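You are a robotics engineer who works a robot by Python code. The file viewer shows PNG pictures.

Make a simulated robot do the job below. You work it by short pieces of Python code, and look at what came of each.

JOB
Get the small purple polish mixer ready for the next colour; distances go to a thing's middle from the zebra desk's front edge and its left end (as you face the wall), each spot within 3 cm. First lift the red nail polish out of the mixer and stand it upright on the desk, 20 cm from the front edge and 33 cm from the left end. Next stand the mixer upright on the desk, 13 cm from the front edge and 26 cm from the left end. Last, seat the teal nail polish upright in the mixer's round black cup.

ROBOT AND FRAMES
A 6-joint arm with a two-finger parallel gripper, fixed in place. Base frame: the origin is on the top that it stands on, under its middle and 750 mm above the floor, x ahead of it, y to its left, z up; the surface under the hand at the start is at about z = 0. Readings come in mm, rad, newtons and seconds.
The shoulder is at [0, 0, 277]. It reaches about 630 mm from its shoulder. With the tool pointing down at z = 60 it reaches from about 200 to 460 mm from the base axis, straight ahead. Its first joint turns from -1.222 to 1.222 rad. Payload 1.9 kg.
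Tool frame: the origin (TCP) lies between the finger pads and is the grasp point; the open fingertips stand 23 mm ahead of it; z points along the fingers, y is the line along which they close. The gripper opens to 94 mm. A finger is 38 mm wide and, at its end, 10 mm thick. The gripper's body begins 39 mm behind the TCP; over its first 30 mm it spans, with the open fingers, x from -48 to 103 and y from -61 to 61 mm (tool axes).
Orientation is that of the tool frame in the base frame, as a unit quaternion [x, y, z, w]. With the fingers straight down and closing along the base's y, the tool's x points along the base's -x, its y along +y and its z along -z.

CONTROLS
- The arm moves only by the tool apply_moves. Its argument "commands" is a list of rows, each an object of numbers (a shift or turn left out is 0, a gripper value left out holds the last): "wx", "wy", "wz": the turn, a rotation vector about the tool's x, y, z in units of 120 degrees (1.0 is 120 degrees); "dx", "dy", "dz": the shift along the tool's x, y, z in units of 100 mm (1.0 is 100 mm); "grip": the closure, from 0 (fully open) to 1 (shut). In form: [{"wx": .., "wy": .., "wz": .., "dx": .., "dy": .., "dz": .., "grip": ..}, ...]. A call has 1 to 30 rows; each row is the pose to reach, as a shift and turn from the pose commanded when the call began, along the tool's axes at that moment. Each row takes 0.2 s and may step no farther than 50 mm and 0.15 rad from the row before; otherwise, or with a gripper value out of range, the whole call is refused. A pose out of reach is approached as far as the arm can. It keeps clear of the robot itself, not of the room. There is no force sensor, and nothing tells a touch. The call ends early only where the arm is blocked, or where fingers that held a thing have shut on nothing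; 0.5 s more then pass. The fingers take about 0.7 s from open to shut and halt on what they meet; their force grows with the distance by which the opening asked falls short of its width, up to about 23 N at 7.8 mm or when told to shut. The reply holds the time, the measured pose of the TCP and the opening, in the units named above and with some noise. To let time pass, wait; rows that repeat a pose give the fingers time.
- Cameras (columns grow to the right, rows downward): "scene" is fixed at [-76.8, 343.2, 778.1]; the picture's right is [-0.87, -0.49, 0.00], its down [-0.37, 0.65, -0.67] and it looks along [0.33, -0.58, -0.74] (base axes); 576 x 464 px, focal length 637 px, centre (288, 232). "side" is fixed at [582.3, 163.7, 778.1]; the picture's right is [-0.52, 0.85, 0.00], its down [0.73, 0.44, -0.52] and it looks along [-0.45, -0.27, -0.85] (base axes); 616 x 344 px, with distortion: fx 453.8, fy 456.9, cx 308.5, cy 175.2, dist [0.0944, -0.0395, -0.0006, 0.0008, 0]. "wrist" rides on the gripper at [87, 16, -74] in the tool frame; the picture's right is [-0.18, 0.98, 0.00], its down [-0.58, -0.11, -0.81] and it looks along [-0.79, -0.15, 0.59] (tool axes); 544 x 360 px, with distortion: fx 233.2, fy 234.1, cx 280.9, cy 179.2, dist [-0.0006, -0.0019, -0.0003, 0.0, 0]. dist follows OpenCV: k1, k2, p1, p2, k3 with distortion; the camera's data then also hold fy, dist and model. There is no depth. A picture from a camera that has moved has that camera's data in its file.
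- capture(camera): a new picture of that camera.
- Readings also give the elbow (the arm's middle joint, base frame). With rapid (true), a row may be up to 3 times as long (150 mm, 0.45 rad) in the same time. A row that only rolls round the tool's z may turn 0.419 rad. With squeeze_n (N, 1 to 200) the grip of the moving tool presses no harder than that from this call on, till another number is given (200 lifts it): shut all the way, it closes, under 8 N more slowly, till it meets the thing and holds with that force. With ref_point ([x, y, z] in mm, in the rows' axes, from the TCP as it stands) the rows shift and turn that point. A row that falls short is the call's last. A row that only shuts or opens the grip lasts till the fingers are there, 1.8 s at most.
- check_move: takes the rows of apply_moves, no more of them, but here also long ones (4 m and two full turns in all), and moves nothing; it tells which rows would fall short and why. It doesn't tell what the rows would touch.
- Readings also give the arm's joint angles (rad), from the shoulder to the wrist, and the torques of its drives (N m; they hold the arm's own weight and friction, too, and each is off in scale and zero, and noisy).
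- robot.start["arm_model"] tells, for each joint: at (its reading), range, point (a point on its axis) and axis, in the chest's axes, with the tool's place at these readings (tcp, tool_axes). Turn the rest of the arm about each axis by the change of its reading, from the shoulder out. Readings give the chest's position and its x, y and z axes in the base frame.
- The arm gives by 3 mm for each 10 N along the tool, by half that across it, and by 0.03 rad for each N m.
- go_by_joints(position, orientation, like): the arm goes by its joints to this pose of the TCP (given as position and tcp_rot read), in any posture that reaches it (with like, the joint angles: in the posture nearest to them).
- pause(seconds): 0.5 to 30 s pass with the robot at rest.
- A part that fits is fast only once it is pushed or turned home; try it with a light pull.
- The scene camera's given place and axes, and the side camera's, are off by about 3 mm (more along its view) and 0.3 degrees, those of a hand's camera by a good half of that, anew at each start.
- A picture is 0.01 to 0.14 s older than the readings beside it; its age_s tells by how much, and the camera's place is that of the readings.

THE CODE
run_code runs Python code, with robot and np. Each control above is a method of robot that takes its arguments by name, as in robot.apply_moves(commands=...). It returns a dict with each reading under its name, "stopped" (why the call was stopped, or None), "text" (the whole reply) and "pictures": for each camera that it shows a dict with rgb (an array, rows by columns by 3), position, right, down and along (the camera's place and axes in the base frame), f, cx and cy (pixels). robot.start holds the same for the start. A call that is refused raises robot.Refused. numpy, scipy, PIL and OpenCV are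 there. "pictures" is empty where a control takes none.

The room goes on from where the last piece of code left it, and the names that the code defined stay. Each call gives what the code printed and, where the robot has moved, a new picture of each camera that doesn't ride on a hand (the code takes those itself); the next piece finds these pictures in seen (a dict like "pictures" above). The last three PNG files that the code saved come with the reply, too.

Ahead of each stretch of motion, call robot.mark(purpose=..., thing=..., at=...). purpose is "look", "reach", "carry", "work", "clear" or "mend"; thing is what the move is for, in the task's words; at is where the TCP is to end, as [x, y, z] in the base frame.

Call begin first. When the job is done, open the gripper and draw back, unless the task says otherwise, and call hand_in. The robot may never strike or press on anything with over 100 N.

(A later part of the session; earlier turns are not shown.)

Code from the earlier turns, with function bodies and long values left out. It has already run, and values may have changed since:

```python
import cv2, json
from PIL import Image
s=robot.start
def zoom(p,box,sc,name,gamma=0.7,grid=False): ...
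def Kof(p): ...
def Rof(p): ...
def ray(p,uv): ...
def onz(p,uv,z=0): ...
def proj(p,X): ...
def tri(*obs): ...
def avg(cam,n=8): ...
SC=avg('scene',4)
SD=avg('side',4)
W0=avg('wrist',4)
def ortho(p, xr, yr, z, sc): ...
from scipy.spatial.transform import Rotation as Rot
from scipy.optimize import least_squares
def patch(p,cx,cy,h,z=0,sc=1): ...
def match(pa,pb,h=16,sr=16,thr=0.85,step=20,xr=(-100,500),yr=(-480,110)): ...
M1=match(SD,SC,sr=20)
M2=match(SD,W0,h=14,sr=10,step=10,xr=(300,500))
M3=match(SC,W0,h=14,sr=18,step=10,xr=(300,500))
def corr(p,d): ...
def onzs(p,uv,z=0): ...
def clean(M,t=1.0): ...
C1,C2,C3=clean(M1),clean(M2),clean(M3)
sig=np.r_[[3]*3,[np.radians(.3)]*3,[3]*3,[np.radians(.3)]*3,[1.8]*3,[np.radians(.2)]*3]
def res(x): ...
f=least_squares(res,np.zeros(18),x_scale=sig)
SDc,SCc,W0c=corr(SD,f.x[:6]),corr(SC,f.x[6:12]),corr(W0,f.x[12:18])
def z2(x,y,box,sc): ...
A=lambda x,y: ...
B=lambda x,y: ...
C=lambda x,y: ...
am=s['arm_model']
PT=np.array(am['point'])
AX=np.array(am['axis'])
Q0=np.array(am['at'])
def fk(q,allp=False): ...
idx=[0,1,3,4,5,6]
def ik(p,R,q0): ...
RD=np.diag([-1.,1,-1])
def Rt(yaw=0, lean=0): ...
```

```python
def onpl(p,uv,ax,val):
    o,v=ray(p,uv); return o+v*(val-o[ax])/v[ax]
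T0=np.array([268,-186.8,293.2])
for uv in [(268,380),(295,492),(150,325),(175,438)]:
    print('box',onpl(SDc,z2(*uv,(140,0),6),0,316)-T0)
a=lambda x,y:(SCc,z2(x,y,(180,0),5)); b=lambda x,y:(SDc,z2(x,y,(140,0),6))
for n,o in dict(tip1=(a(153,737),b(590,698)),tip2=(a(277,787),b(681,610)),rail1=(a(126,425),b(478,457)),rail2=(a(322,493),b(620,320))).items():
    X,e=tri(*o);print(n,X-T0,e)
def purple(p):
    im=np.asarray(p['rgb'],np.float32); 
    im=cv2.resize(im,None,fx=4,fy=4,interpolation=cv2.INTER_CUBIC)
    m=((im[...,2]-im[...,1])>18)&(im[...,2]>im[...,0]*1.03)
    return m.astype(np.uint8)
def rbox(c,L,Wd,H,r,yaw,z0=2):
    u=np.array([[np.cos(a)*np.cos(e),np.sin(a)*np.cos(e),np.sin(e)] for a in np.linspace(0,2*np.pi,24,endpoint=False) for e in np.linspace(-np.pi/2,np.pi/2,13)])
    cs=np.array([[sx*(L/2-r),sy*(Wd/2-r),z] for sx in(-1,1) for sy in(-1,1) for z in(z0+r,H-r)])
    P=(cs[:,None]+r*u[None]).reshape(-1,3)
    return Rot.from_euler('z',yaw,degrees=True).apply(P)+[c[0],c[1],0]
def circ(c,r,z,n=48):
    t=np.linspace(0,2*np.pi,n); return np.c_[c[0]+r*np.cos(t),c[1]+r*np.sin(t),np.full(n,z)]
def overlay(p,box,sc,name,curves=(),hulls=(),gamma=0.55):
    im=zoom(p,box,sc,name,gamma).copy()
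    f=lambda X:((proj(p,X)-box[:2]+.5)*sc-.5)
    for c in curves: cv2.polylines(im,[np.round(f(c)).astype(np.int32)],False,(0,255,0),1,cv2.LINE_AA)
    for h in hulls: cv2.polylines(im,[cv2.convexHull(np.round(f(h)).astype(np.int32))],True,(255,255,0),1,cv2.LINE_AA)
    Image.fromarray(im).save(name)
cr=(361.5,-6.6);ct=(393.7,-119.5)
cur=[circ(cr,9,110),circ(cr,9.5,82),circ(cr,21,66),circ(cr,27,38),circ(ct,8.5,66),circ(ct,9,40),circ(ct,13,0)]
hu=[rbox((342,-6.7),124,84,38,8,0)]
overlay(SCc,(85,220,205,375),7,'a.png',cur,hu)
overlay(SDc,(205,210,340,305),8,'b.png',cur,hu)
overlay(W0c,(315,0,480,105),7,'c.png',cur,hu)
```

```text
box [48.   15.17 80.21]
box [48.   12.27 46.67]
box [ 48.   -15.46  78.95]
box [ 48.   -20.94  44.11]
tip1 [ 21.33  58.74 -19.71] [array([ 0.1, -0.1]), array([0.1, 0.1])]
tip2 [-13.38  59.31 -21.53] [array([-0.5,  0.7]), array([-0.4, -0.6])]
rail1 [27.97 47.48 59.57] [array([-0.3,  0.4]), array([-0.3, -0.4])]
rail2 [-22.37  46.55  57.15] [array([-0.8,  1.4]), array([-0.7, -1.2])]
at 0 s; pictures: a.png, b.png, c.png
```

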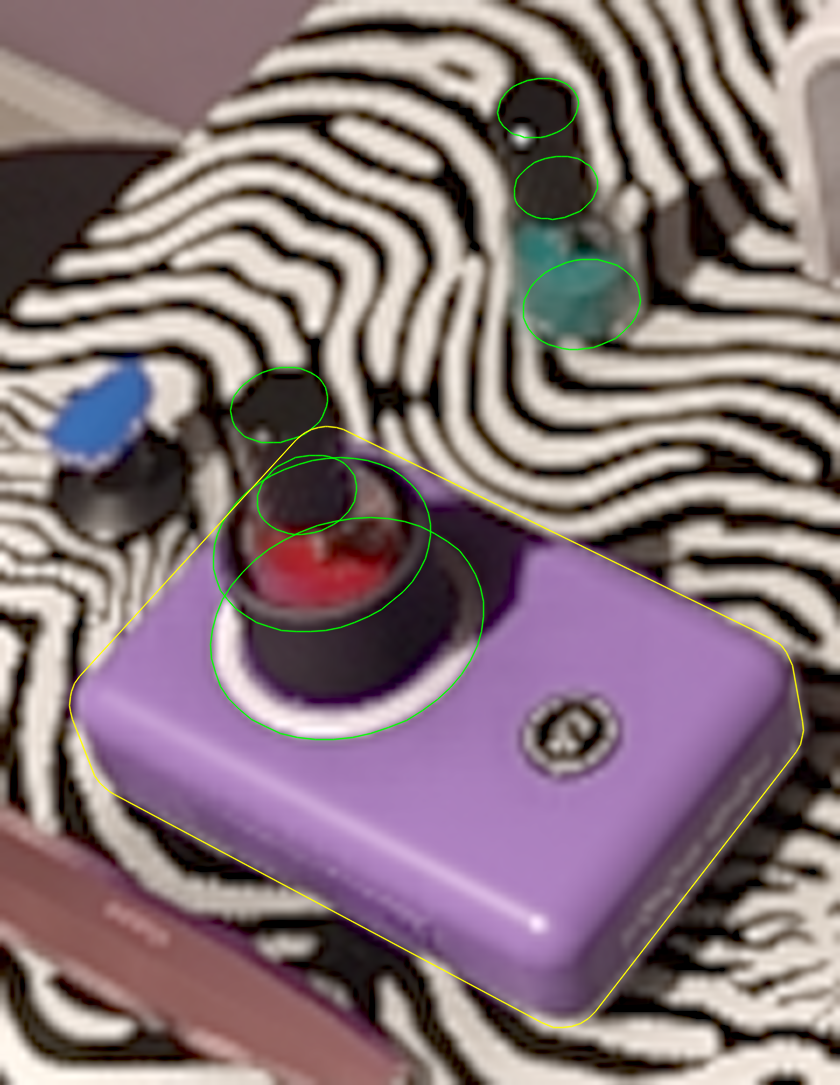

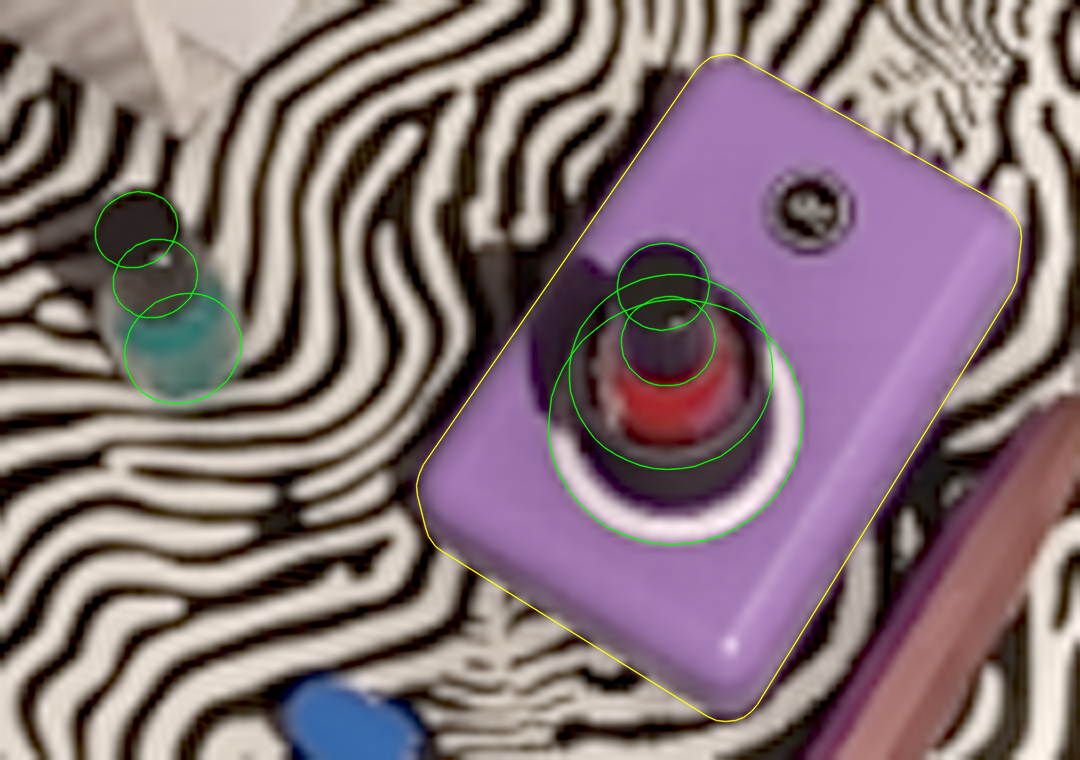

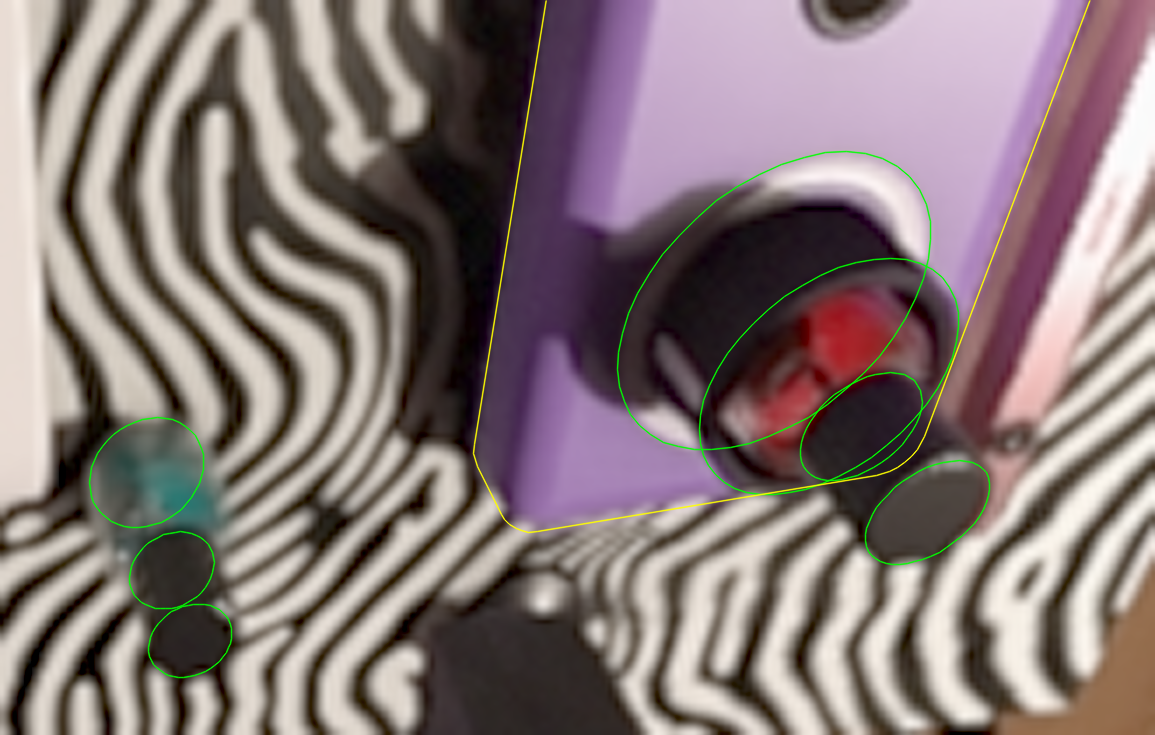

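```python
from scipy.spatial.transform import Slerp
CMD=dict(p=np.array([268.3,-186.8,293.2]),R=RD.copy(),g=0.0)
def gv(w): return float(np.clip(1-w/94,0,1))
def rounded(pts,rad):
    pts=[np.array(p,float) for p in pts]; out=[pts[0]]
    for i in range(1,len(pts)-1):
        a,b,c=pts[i-1:i+2]; la,lc=np.linalg.norm(a-b),np.linalg.norm(c-b)
        r=rad[i-1] if hasattr(rad,'__len__') else rad
        ra=min(r,la*(0.5 if i>1 else 1));rc=min(r,lc*(0.5 if i<len(pts)-2 else 1))
        p0=b+(a-b)/la*ra;p2=b+(c-b)/lc*rc
        for t in np.linspace(0,1,20): out.append((1-t)**2*p0+2*t*(1-t)*b+t*t*p2)
    out.append(pts[-1]); return np.array(out)
def plan(pts,R=None,width=None,v=130,rad=30,rspan=(0,1),gspan=(0,1),nmin=3):
    P=rounded([CMD['p']]+list(pts),rad); sl=np.r_[0,np.cumsum(np.linalg.norm(np.diff(P,axis=0),axis=1))]
    R0=CMD['R'];R=R0 if R is None else R; rv=Rot.from_matrix(R0.T@R).as_rotvec()
    n=int(np.clip(np.ceil(max(sl[-1]/v/0.2,np.linalg.norm(rv)/(rspan[1]-rspan[0])/0.08)),nmin,30))
    g1=CMD['g'] if width is None else gv(width)
    rows=[];W=[]
    for k in range(1,n+1):
        t=k/n;u=0.75*(3*t*t-2*t**3)+0.25*t
        p=np.array([np.interp(u*sl[-1],sl,P[:,j]) for j in range(3)])
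        ur=np.clip((u-rspan[0])/(rspan[1]-rspan[0]),0,1);ug=np.clip((u-gspan[0])/(gspan[1]-gspan[0]),0,1)
        d=R0.T@(p-CMD['p'])/100;w=rv*ur/np.radians(120)
        row=dict(dx=d[0],dy=d[1],dz=d[2],wx=w[0],wy=w[1],wz=w[2])
        if width is not None: row['grip']=CMD['g']+(g1-CMD['g'])*ug
        rows.append({a:float(b) for a,b in row.items()});W.append(p)
    return dict(rows=rows,p=P[-1],R=R,g=g1,W=np.array(W))
LOG=[]
def report(r):
    global LAST
    LAST=r
    Rm=Rot.from_quat(r['tcp_rot']).as_matrix()
    LOG.append((CMD['p'].copy(),CMD['R'].copy(),r))
    print('stopped',r['stopped'],'pos',r['position'],'err',np.array(r['position'])-CMD['p'],'roterr deg',np.degrees(Rot.from_matrix(Rm@CMD['R'].T).as_rotvec()),'w',r['gripper_width'])
    print('q',r['joint angles'],'tau',r['joint torques'],'chest',r['chest position'],'fk',fk(r['joint angles'])[0])
def run(pl,**kw):
    r=robot.apply_moves(commands=pl['rows'],**kw)
    CMD.update(p=pl['p'].copy(),R=pl['R'].copy(),g=pl['g']); report(r)
    if r['stopped']: print(r['text'])
    return r
def grip(width,**kw):
    r=robot.apply_moves(commands=[dict(grip=gv(width))],**kw);CMD['g']=gv(width);report(r);return r
pl=plan([(361,-7,215),(361,-7,150)],Rt(0,15),50,v=140,rad=60,rspan=(0,.85),gspan=(0.2,.9))
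ck=robot.check_move(commands=pl['rows']);print(len(pl['rows']),ck['text'])
def rowfor(p,R):
    d=CMD['R'].T@(np.array(p)-CMD['p'])/100;w=Rot.from_matrix(CMD['R'].T@R).as_rotvec()/np.radians(120)
    return dict(zip(['dx','dy','dz','wx','wy','wz'],map(float,np.r_[d,w])))
print(robot.check_move(commands=[rowfor(p,Rt(0,l)) for p,l in [((361,-7,150),15),((362,-7,107),15),((362,-7,160),15),((175,-79,140),15),((175,-79,62),15),((175,-79,120),15),((342,-7,110),6),((342,-7,35),6),((243,-9,55),6),((243,-9,35),6),((243,-9,110),6),((394,-119,120),0),((394,-119,62),0),((394,-119,160),0),((263,-9,160),0),((263,-9,105),0)]])['text'])
```

```text
10 every row is in reach
every row is in reach
at 0 s; pictures: scene, side
```

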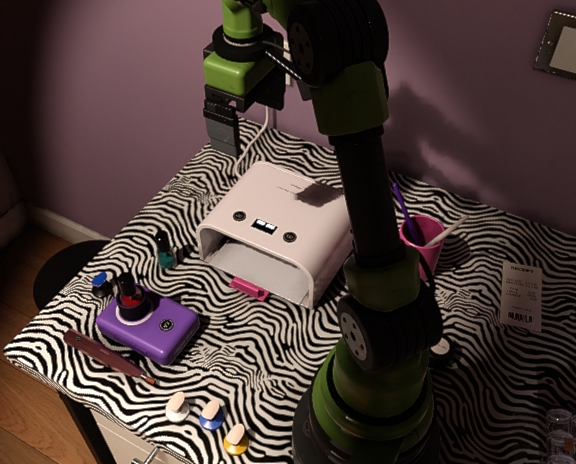

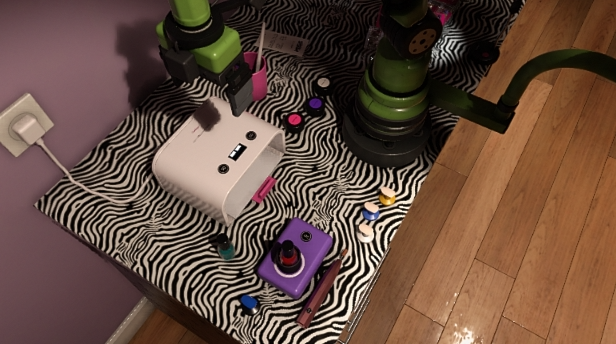

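```python
robot.mark(purpose='reach',thing='red nail polish',at=[361,-7,107])
r=run(pl)
print(r['text']);print(r['pictures'].keys())
W1=avg('wrist',3)
print(W1['position'],CMD['p']+CMD['R']@[87,16,-74])
overlay(W1,(0,0,544,360),2,'a.png',cur,hu)
```

```text
stopped None pos [360.6, -6.2, 149.7] err [-0.4  0.8 -0.3] roterr deg [-0.11 -0.18  0.01] w 49.0
q [0.016, 0.946, 0.0, 1.234, -0.421, 1.447, -0.429] tau [0.41, -8.55, -0.42, -2.69, -0.02, 0.19, -0.02] chest [1.2, 0.2, 276.1] fk [360.23  -6.52 150.66]
time: 2.8
position: [360.6, -6.2, 149.7]
tcp_rot: [0.0, 0.992, -0.001, -0.129]
gripper_width: 49.0
joint angles: [0.016, 0.946, 0.0, 1.234, -0.421, 1.447, -0.429]
joint torques: [0.41, -8.55, -0.42, -2.69, -0.02, 0.19, -0.02]
elbow: [225.2, -5.6, 405.6]
joints allow a turn about the tool's z of: [3.316, -2.443]
chest position: [1.2, 0.2, 276.1]
chest axes: [[1.0, 0.0, 0.0], [0.0, 1.0, 0.0], [0.0, 0.0, 1.0]]
dict_keys([])
[296.    7.7 243.2] [296.12   9.   244.  ]
at 3 s; pictures: scene, side, a.png
```

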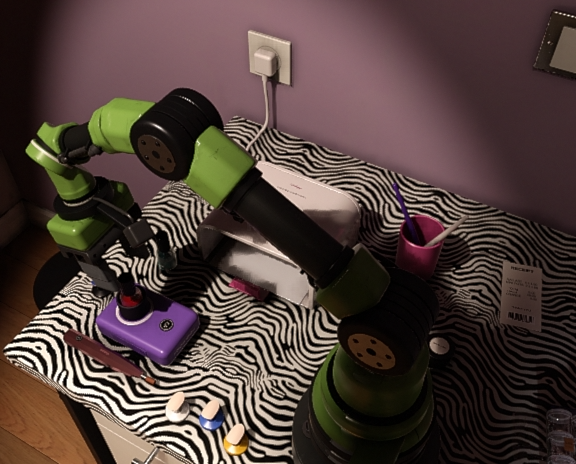

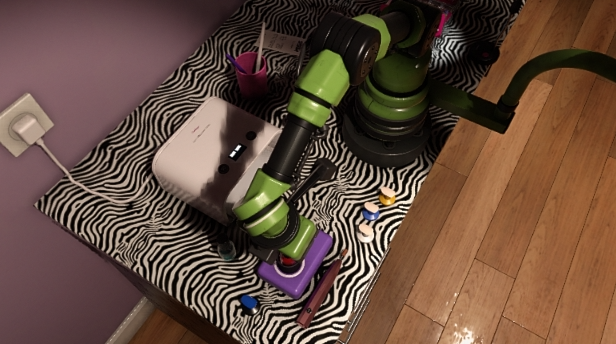

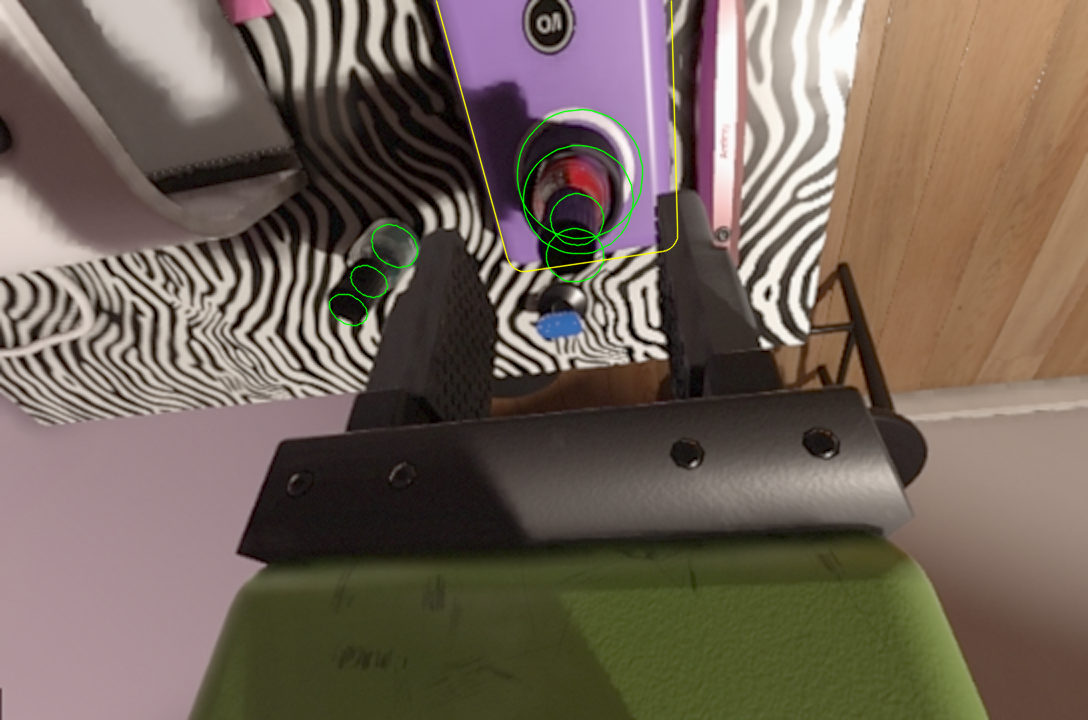

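```python
def reg(W,refs,xr,yr,sr=8,h=12,step=8,thr=0.8):
    Ms=[(ref,match(ref,W,h=h,sr=sr,step=step,xr=xr,yr=yr,thr=thr)) for ref in refs]
    Ms=[(a,clean(M)) for a,M in Ms if len(M)>8]
    X=np.vstack([onzs(a,[m[0] for m in M]) for a,M in Ms]);uv=np.vstack([[m[1] for m in M] for a,M in Ms])
    sg=np.r_[[3]*3,[np.radians(.4)]*3]
    f=least_squares(lambda x:np.r_[x/sg,((onzs(corr(W,x),uv)-X)[:,:2]/0.6).ravel()],np.zeros(6),x_scale=sg,loss='soft_l1')
    print('reg',len(X),f.x[:3],np.degrees(f.x[3:]),np.std(f.fun[6:])*.6)
    return corr(W,f.x)
W1c=reg(W1,[SDc,SCc],(300,495),(-350,112))
def toolcam(W,r):
    R=Rot.from_quat(r['tcp_rot']).as_matrix();q=dict(W)
    q['position']=R.T@(W['position']-np.array(r['position']))
    for k in('right','down','along'): q[k]=R.T@W[k]
    return q
for W,rr in((W0,s),(W1,r)):
    t=toolcam(W,rr);print(t['position'],np.round(Rof(t),3).tolist())
def fingers(w,p=np.zeros(3),R=np.eye(3)):
    out=[]
    for sg in(-1,1):
        y=sg*w/2
        out.append(np.array([[19,y,-23],[19,y,23],[-19,y,23],[-19,y,-23]])@R.T+p)
        out.append(np.array([[19,y,23],[19,y+sg*10,23]])@R.T+p)
    return out
Rm=Rot.from_quat(r['tcp_rot']).as_matrix()
overlay(W1c,(150,0,400,220),5,'a.png',cur,hu)
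overlay(W1,(150,0,400,220),5,'b.png',fingers(49,np.array(r['position']),Rm),gamma=.45)
overlay(corr(seen['scene'],f.x[6:12]),(40,190,190,340),6,'c.png',fingers(49,np.array(r['position']),Rm),gamma=.45)
FX=f.x.copy()
```

```text
reg 692 [0.55 2.57 4.44] [-0.06 -0.11 -0.11] 0.2521076587307969
[ 88.9   16.55 -73.37] [[-0.185, 0.983, 0.002], [-0.582, -0.107, -0.806], [-0.792, -0.15, 0.592]]
[ 86.37  13.73 -73.9 ] [[-0.183, 0.983, -0.001], [-0.582, -0.11, -0.806], [-0.792, -0.147, 0.593]]
at 3 s; pictures: a.png, b.png, c.png
```

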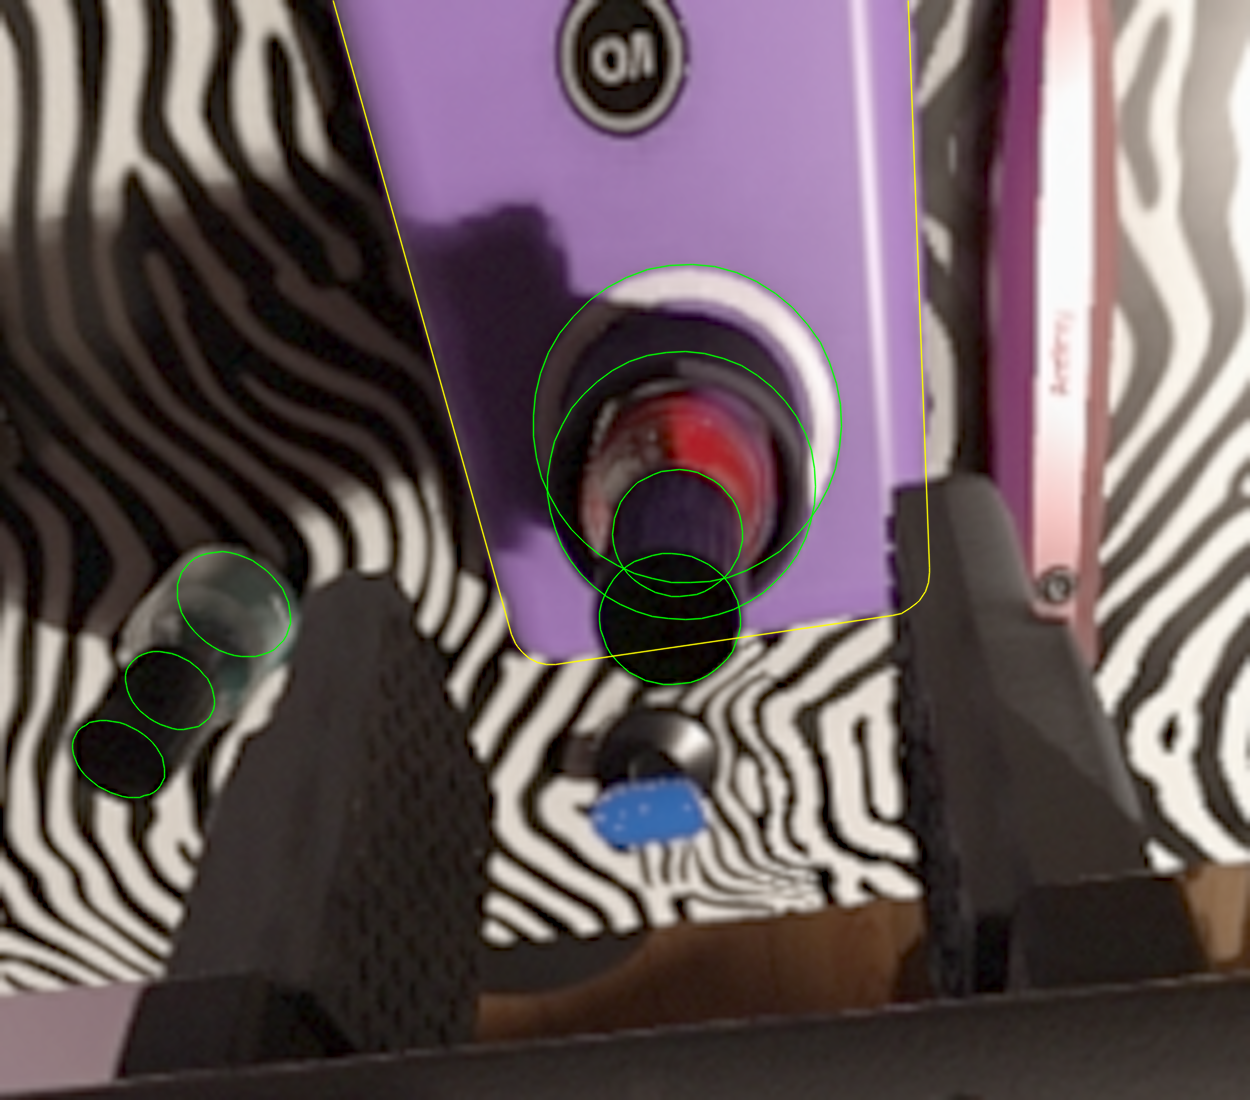

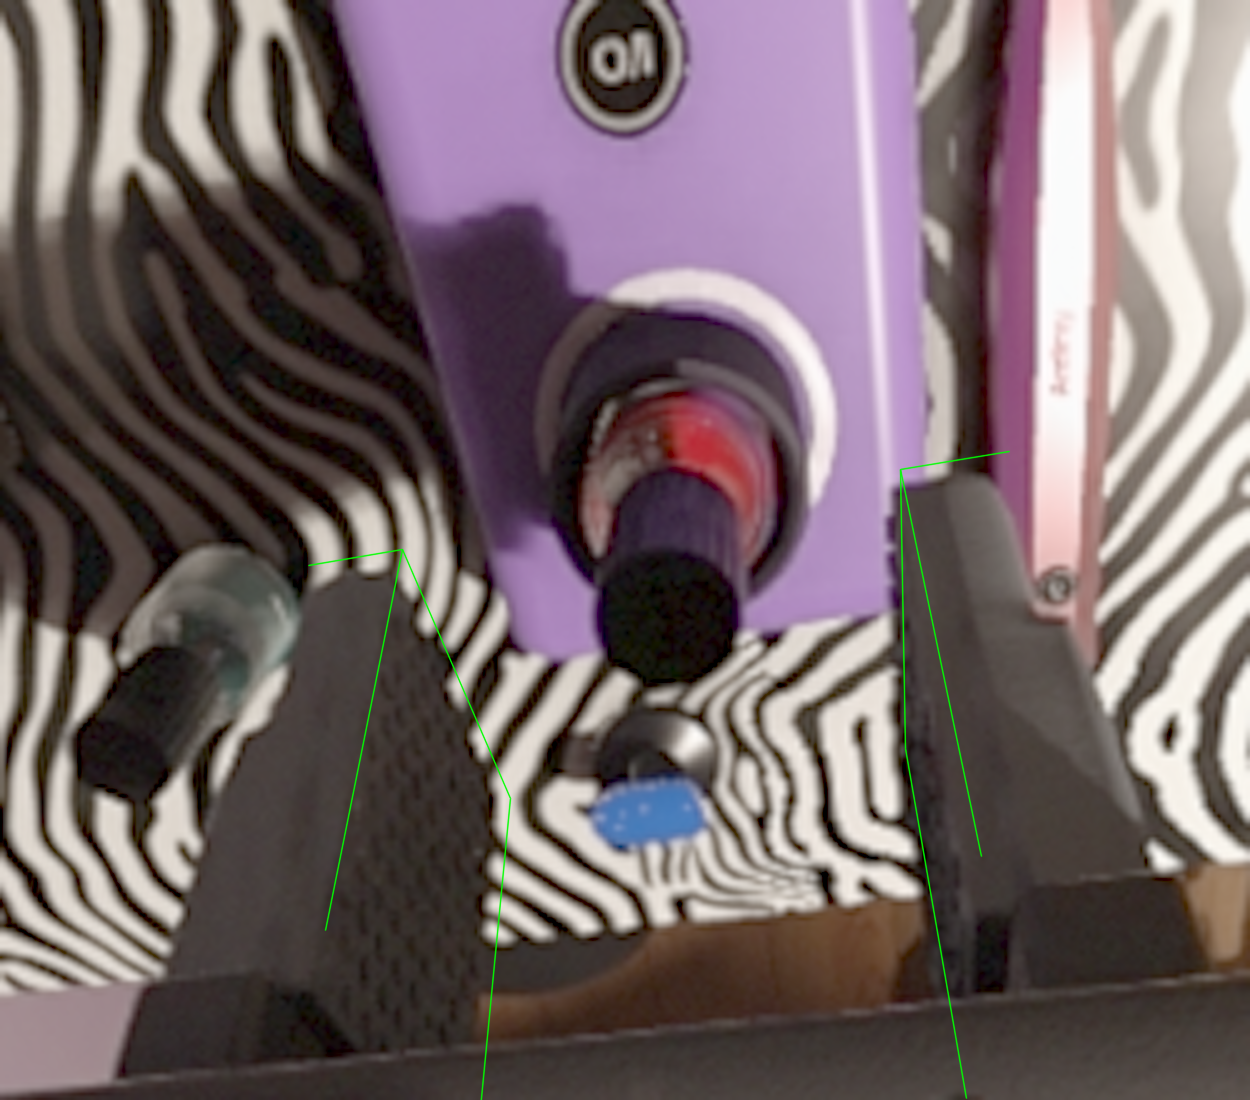

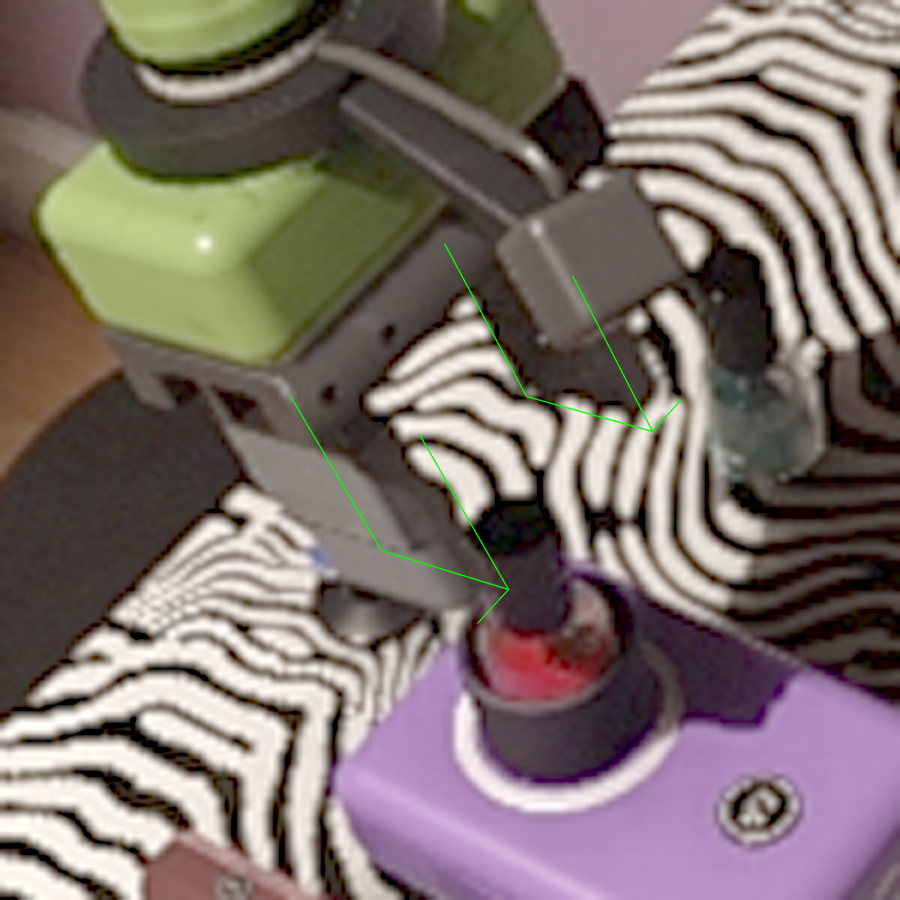

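```python
TC=dict(W1);TC['position']=np.array([87.,16,-74])
Rm_=(Rof(toolcam(W0,s))+Rof(toolcam(W1,r)))/2
TC['right'],TC['down'],TC['along']=Rm_
def tt(uv):
    o,v=ray(TC,uv); n=np.hypot(v[0],v[2]); return v/n
l=tt(z2(388,572,(150,0),5));rr=tt(z2(894,487,(150,0),5))
d=49.5/(rr[1]-l[1]);print('d',d,'ycam',-d*(l[1]+rr[1])/2,'corner rel cam',d*l,d*rr,'nominal',np.array([19-87,23+74]))
zoom(W0,(130,60,440,220),4,'a.png',.4)
D=lambda x,y:(W1c,z2(x,y,(150,0),5))
print('redcap',tri(A(415,378),B(612,283),C(826,436),D(668,618)))
print('button',tri(A(669,660),B(742,218),D(622,55)))
print('tealcap',tri(A(637,122),B(153,234),C(192,545),D(121,760)))
Image.fromarray(ortho(W1c,(270,440),(-70,90),30,6)).save('b.png')
```

```text
d 116.17469140285728 ycam 15.038644052884628 corner rel cam [-67.88 -39.79  94.28] [-67.54   9.71  94.52] nominal [-68  97]
redcap (array([361.36,  -6.59, 109.88]), [array([ 0.7, -0.1]), array([0.5, 0.3]), array([-0.3,  0.5]), array([0.3, 0.3])])
button (array([306.32,  -7.  ,  39.  ]), [array([ 0.1, -0.1]), array([0.2, 0.1]), array([-0.2,  0.1])])
tealcap (array([ 393.78, -119.44,   65.7 ]), [array([0.6, 0.1]), array([0.1, 0.3]), array([0.1, 0.6]), array([-0.2, -0.2])])
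at 3 s; pictures: a.png, b.png
```

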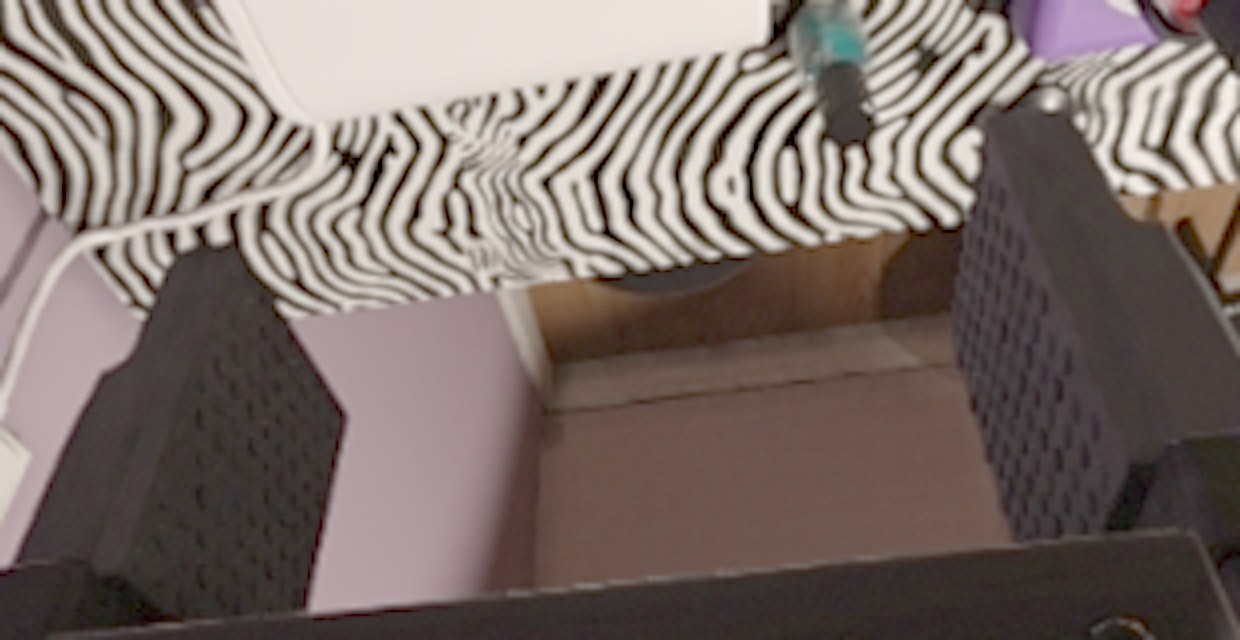

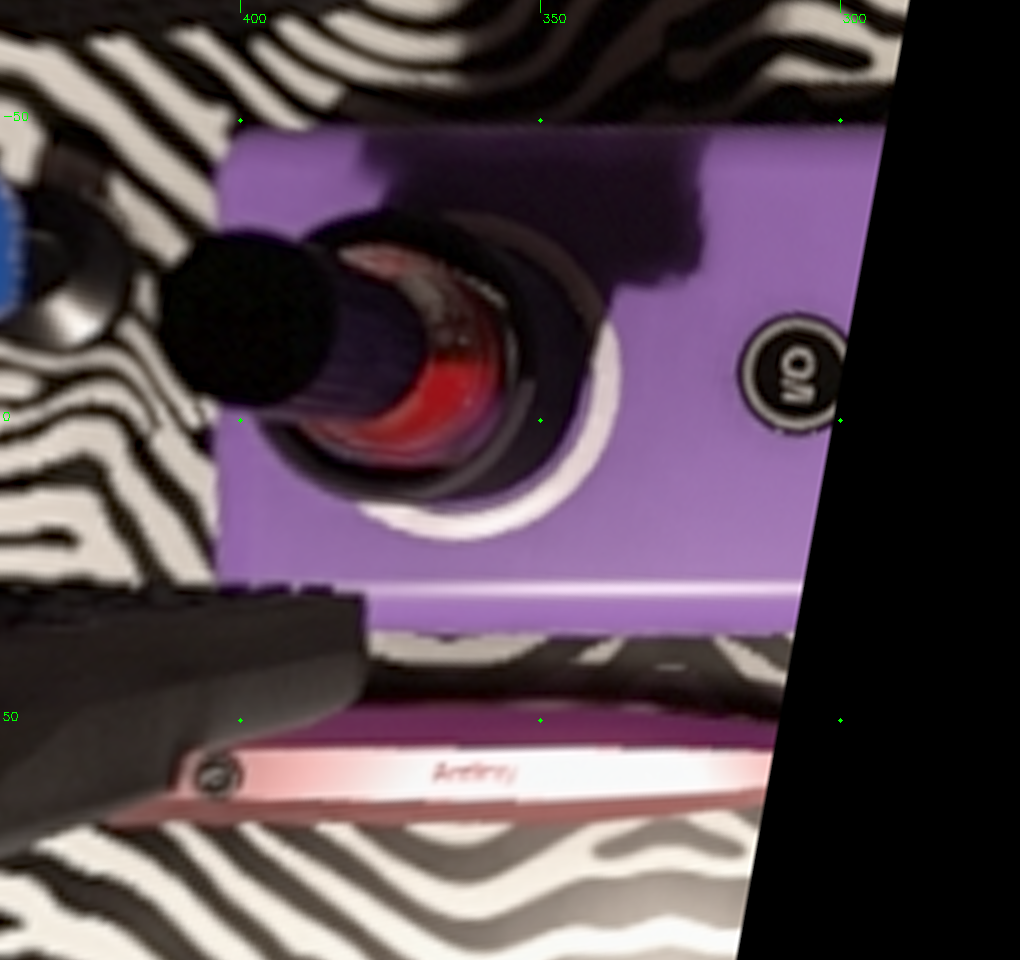

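```python
l2=tt(z2(235,243,(130,60),4));r2=tt(z2(987,118,(130,60),4))
print((94-49.5)/((r2[1]-l2[1])-(rr[1]-l[1])),94/(r2[1]-l2[1]),-118*(l2[1]+r2[1])/2)
OFF=np.array([2,2.2,3.])
tg=np.array([362.5,-6.6,107])-OFF
robot.mark(purpose='reach',thing='red nail polish',at=tg.tolist())
run(plan([tg],v=60))
r=grip(0,squeeze_n=15)
W2=avg('wrist',3)
W2c=reg(W2,[SDc,SCc],(310,495),(-300,112))
print(W2c['position']-CMD['p']-CMD['R']@[87,15,-74])
overlay(W2c,(150,0,400,240),4,'a.png',cur,hu)
S2=corr(avg('scene',3),FX[6:12])
zoom(S2,(60,220,200,350),7,'b.png',.5)
```

```text
122.66689661942031 119.16026991847916 15.040804509700907
stopped None pos [360.0, -9.0, 104.4] err [-0.5 -0.2  0.4] roterr deg [-0.11 -0.18  0.01] w 49.0
q [0.021, 1.054, 0.0, 1.248, -0.368, 1.295, -0.379] tau [-0.04, -8.43, -0.35, -2.42, 0.09, 0.17, 0.02] chest [1.2, 0.2, 276.1] fk [359.97  -8.48 104.67]
stopped None pos [359.8, -8.9, 104.1] err [-0.7 -0.1  0.1] roterr deg [-0.11 -0.3   0.01] w 18.5
q [0.021, 1.054, 0.0, 1.25, -0.368, 1.292, -0.377] tau [0.09, -8.13, -0.37, -2.96, 0.0, 0.21, -0.03] chest [1.2, 0.2, 276.1] fk [359.8   -8.63 104.32]
reg 410 [2.29 1.71 5.97] [-0.   -0.01 -0.05] 0.237375483545365
[1.17 2.11 3.38]
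at 6 s; pictures: scene, side, a.png, b.png
```

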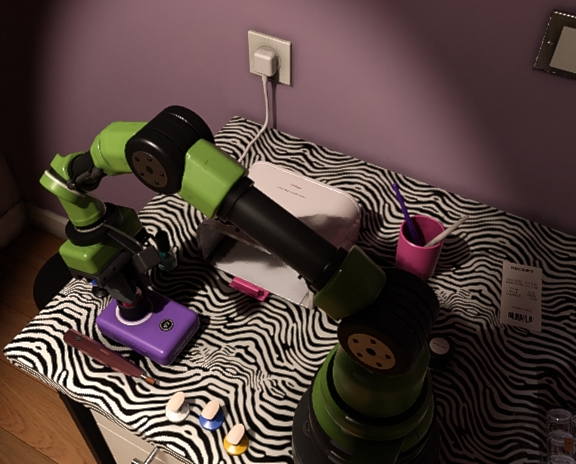

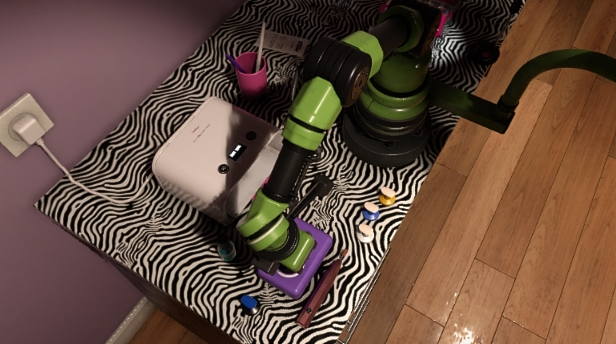

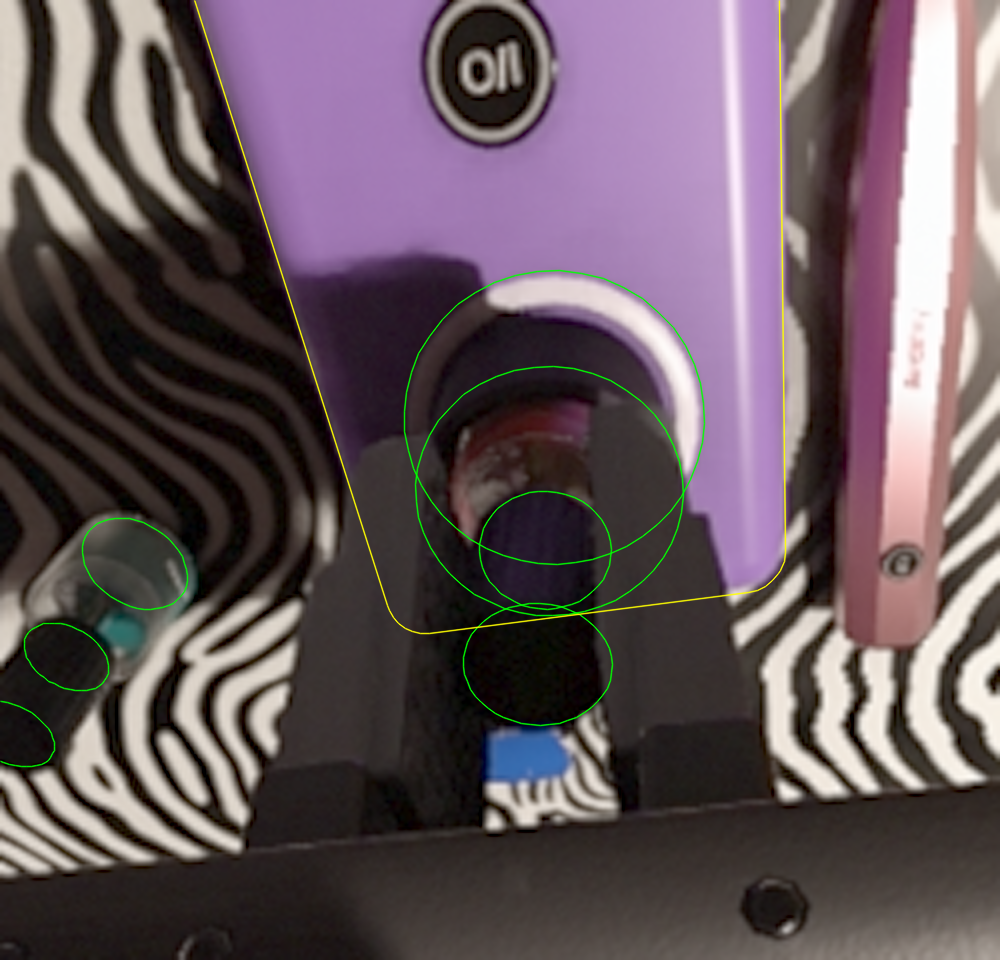

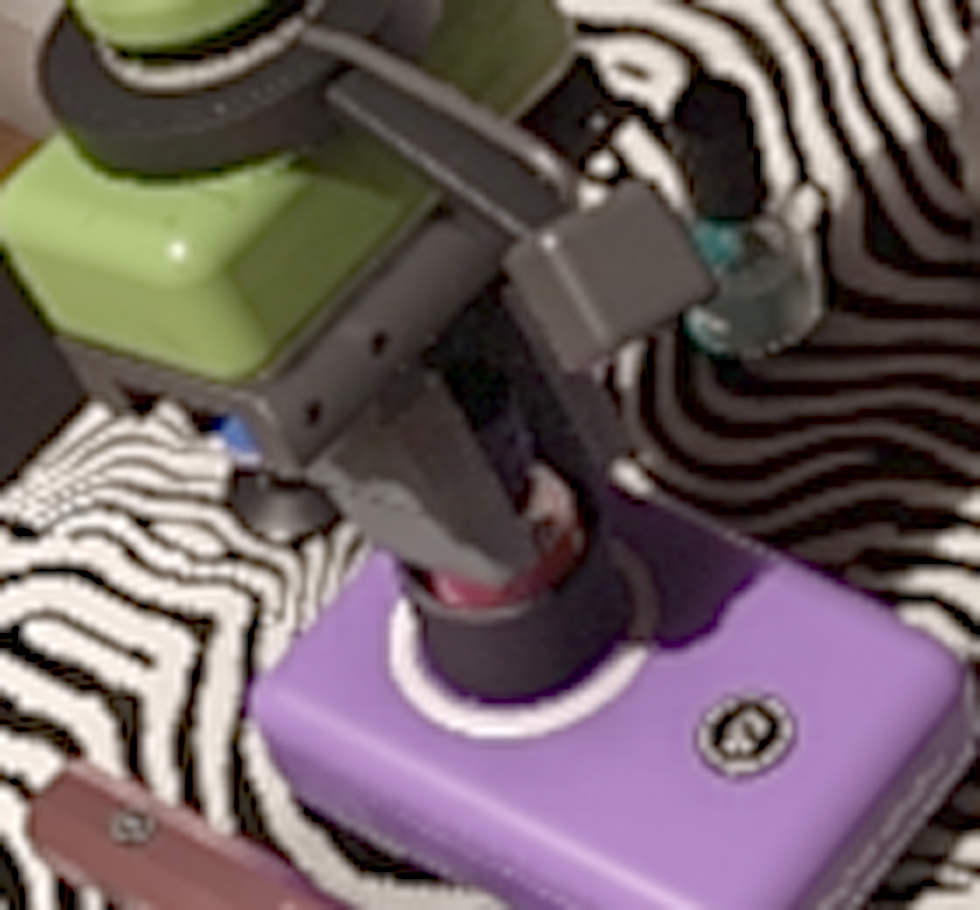

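```python
robot.mark(purpose='carry',thing='red nail polish',at=[173,-80,63])
GR=CMD['p'].copy()
r=run(plan([GR+[0,0,48]],v=60))
W3=avg('wrist',3)
W3c=reg(W3,[SDc,SCc],(310,495),(-300,112))
print(W3c['position']-CMD['p']-CMD['R']@[87,15,-74])
S3=corr(avg('scene',4),FX[6:12])
dz=W3c['position']-W2c['position'];print(dz)
cb=(cr[0]+dz[0],cr[1]+dz[1])
cur3=[circ(cb,14.5,41+dz[2]),circ(cr,20.5,66)]
overlay(W3c,(220,30,360,170),6,'a.png',cur3)
overlay(S3,(90,240,170,330),10,'b.png',cur3)
zoom(S3,(90,240,170,330),10,'c.png',.5)
```

```text
stopped None pos [359.4, -9.5, 152.5] err [-1.1 -0.7  0.5] roterr deg [-0.11 -0.3   0.01] w 18.5
q [0.021, 0.941, 0.0, 1.236, -0.424, 1.45, -0.435] tau [0.65, -7.78, -0.54, -3.09, -0.09, 0.33, -0.05] chest [1.2, 0.2, 276.1] fk [359.92  -8.61 152.29]
reg 583 [1.31 0.97 4.29] [-0.06 -0.13 -0.09] 0.24699641148279128
[0.79 2.07 3.5 ]
[-0.38 -0.04 48.12]
at 7 s; pictures: scene, side, a.png, b.png, c.png
```

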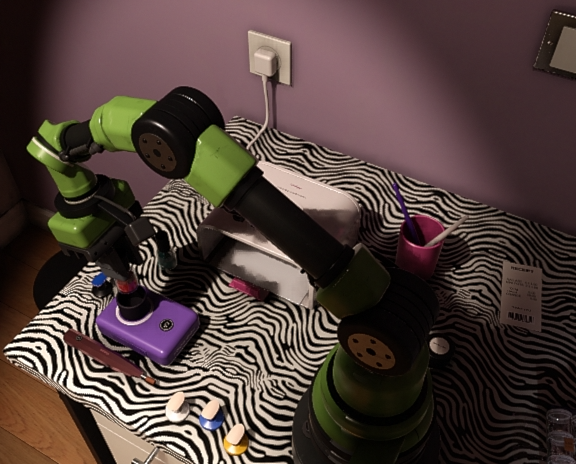

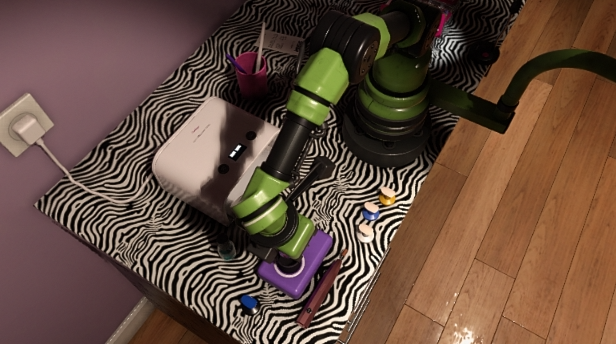

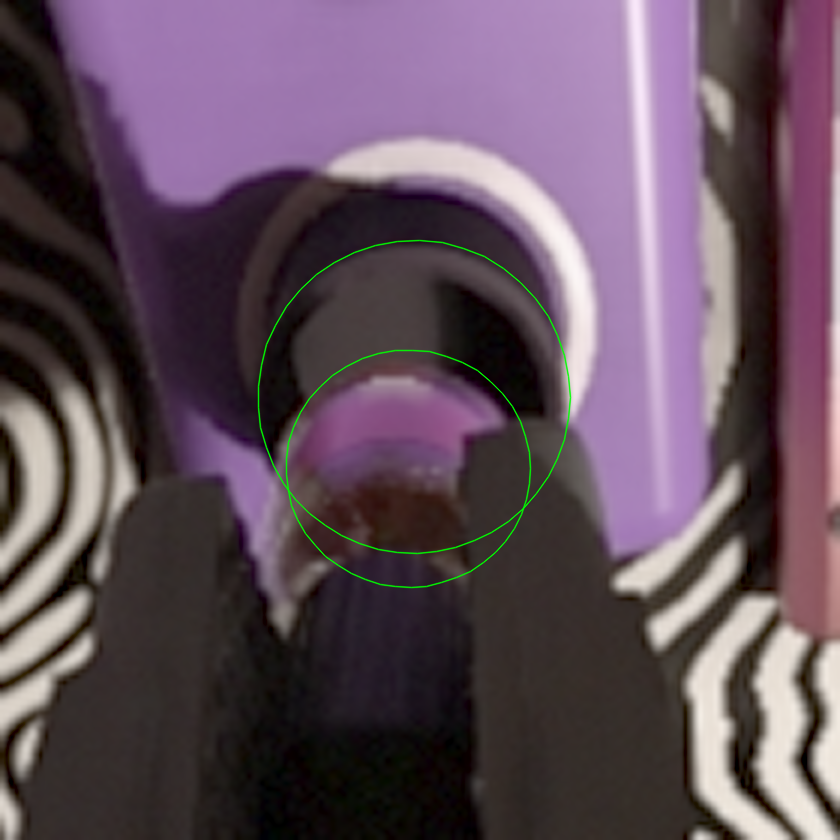

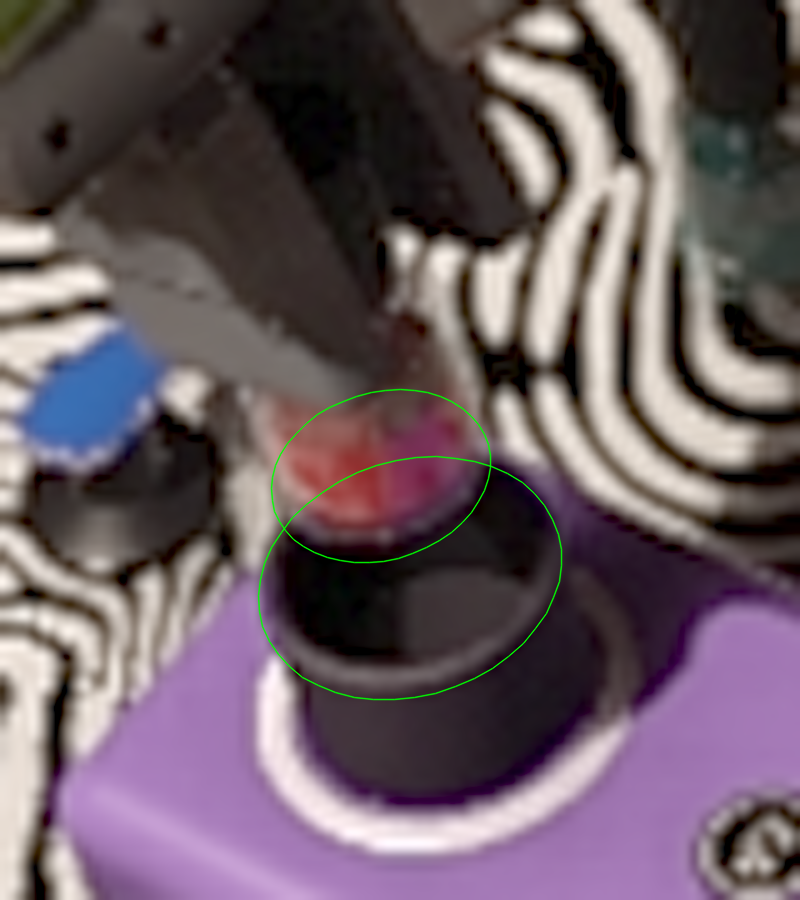

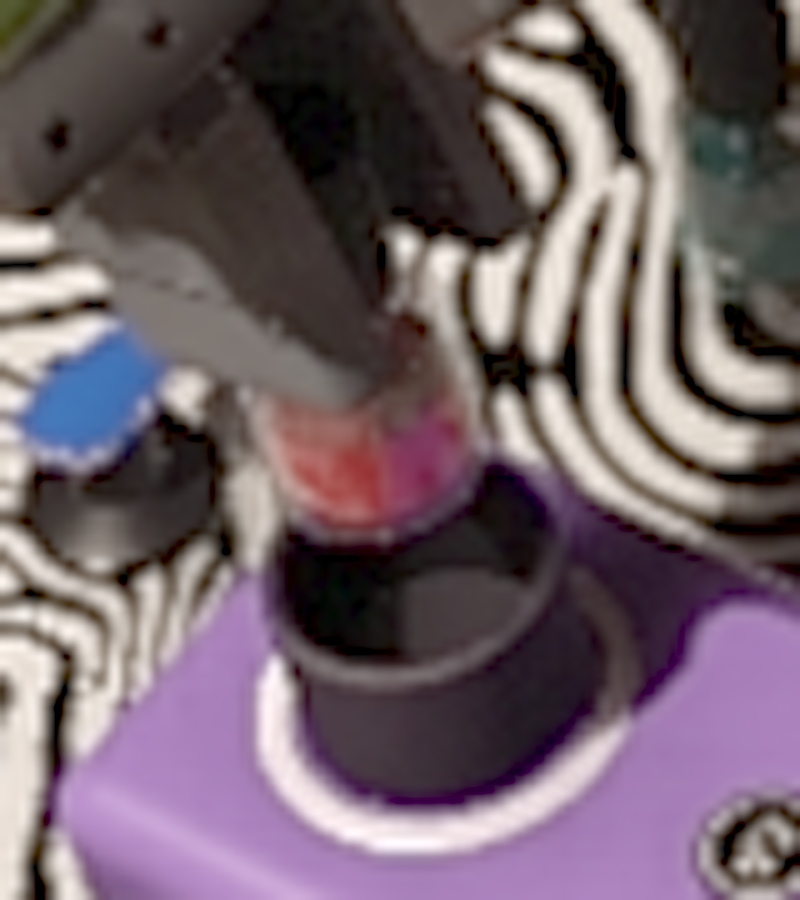

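```python
robot.mark(purpose='carry',thing='red nail polish',at=[173,-80,60])
pl=plan([(290,-35,152),(173,-80,135),(173,-80,76)],v=120,rad=45)
print(robot.check_move(commands=pl['rows'])['text']);print(pl['W'])
r=run(pl)
W4=avg('wrist',3)
W4c=reg(W4,[SDc,SCc],(110,290),(-130,60),h=10,step=5)
print(W4c['position']-CMD['p']-CMD['R']@[87,15,-74])
S4=corr(avg('scene',4),FX[6:12]);D4=corr(avg('side',4),FX[:6])
def carry(X,Wa,Wb): return (np.array(X)-Wa['position'])@Rof(Wa).T@Rof(Wb)+Wb['position']
print('bottom',carry([*cr,44],W2c,W4c),'top',carry([*cr,110],W2c,W4c))
c4=[carry(circ(cr,14,44),W2c,W4c)]
overlay(W4c,(0,0,544,360),2,'a.png',c4)
overlay(S4,(190,200,350,370),6,'b.png',c4)
overlay(D4,(240,110,380,230),7,'c.png',c4)
```

```text
every row is in reach
[[351.22 -12.25 152.  ]
 [334.93 -18.3  152.  ]
 [313.18 -26.41 151.69]
 [287.6  -36.04 150.3 ]
 [259.81 -46.62 147.49]
 [231.4  -57.54 143.48]
 [203.92 -68.11 138.6 ]
 [182.63 -76.3  124.25]
 [174.03 -79.6  103.22]
 [173.   -80.    85.89]
 [173.   -80.    76.  ]]
stopped None pos [173.1, -78.4, 77.4] err [0.1 1.6 1.4] roterr deg [-0.11 -0.3   0.01] w 18.5
q [0.351, 0.794, 0.0, 2.327, -0.41, 0.323, -0.105] tau [0.03, -5.03, -0.25, -0.55, -0.1, 0.21, 0.0] chest [1.2, 0.2, 276.1] fk [172.43 -78.9   76.99]
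reg 919 [ 1.7  -0.4   5.18] [-0.03  0.21 -0.05] 0.23287296247396416
[1.88 2.7  4.68]
bottom [174.16 -77.11  17.08] top [174.39 -77.16  83.08]
at 9 s; pictures: scene, side, a.png, b.png, c.png
```

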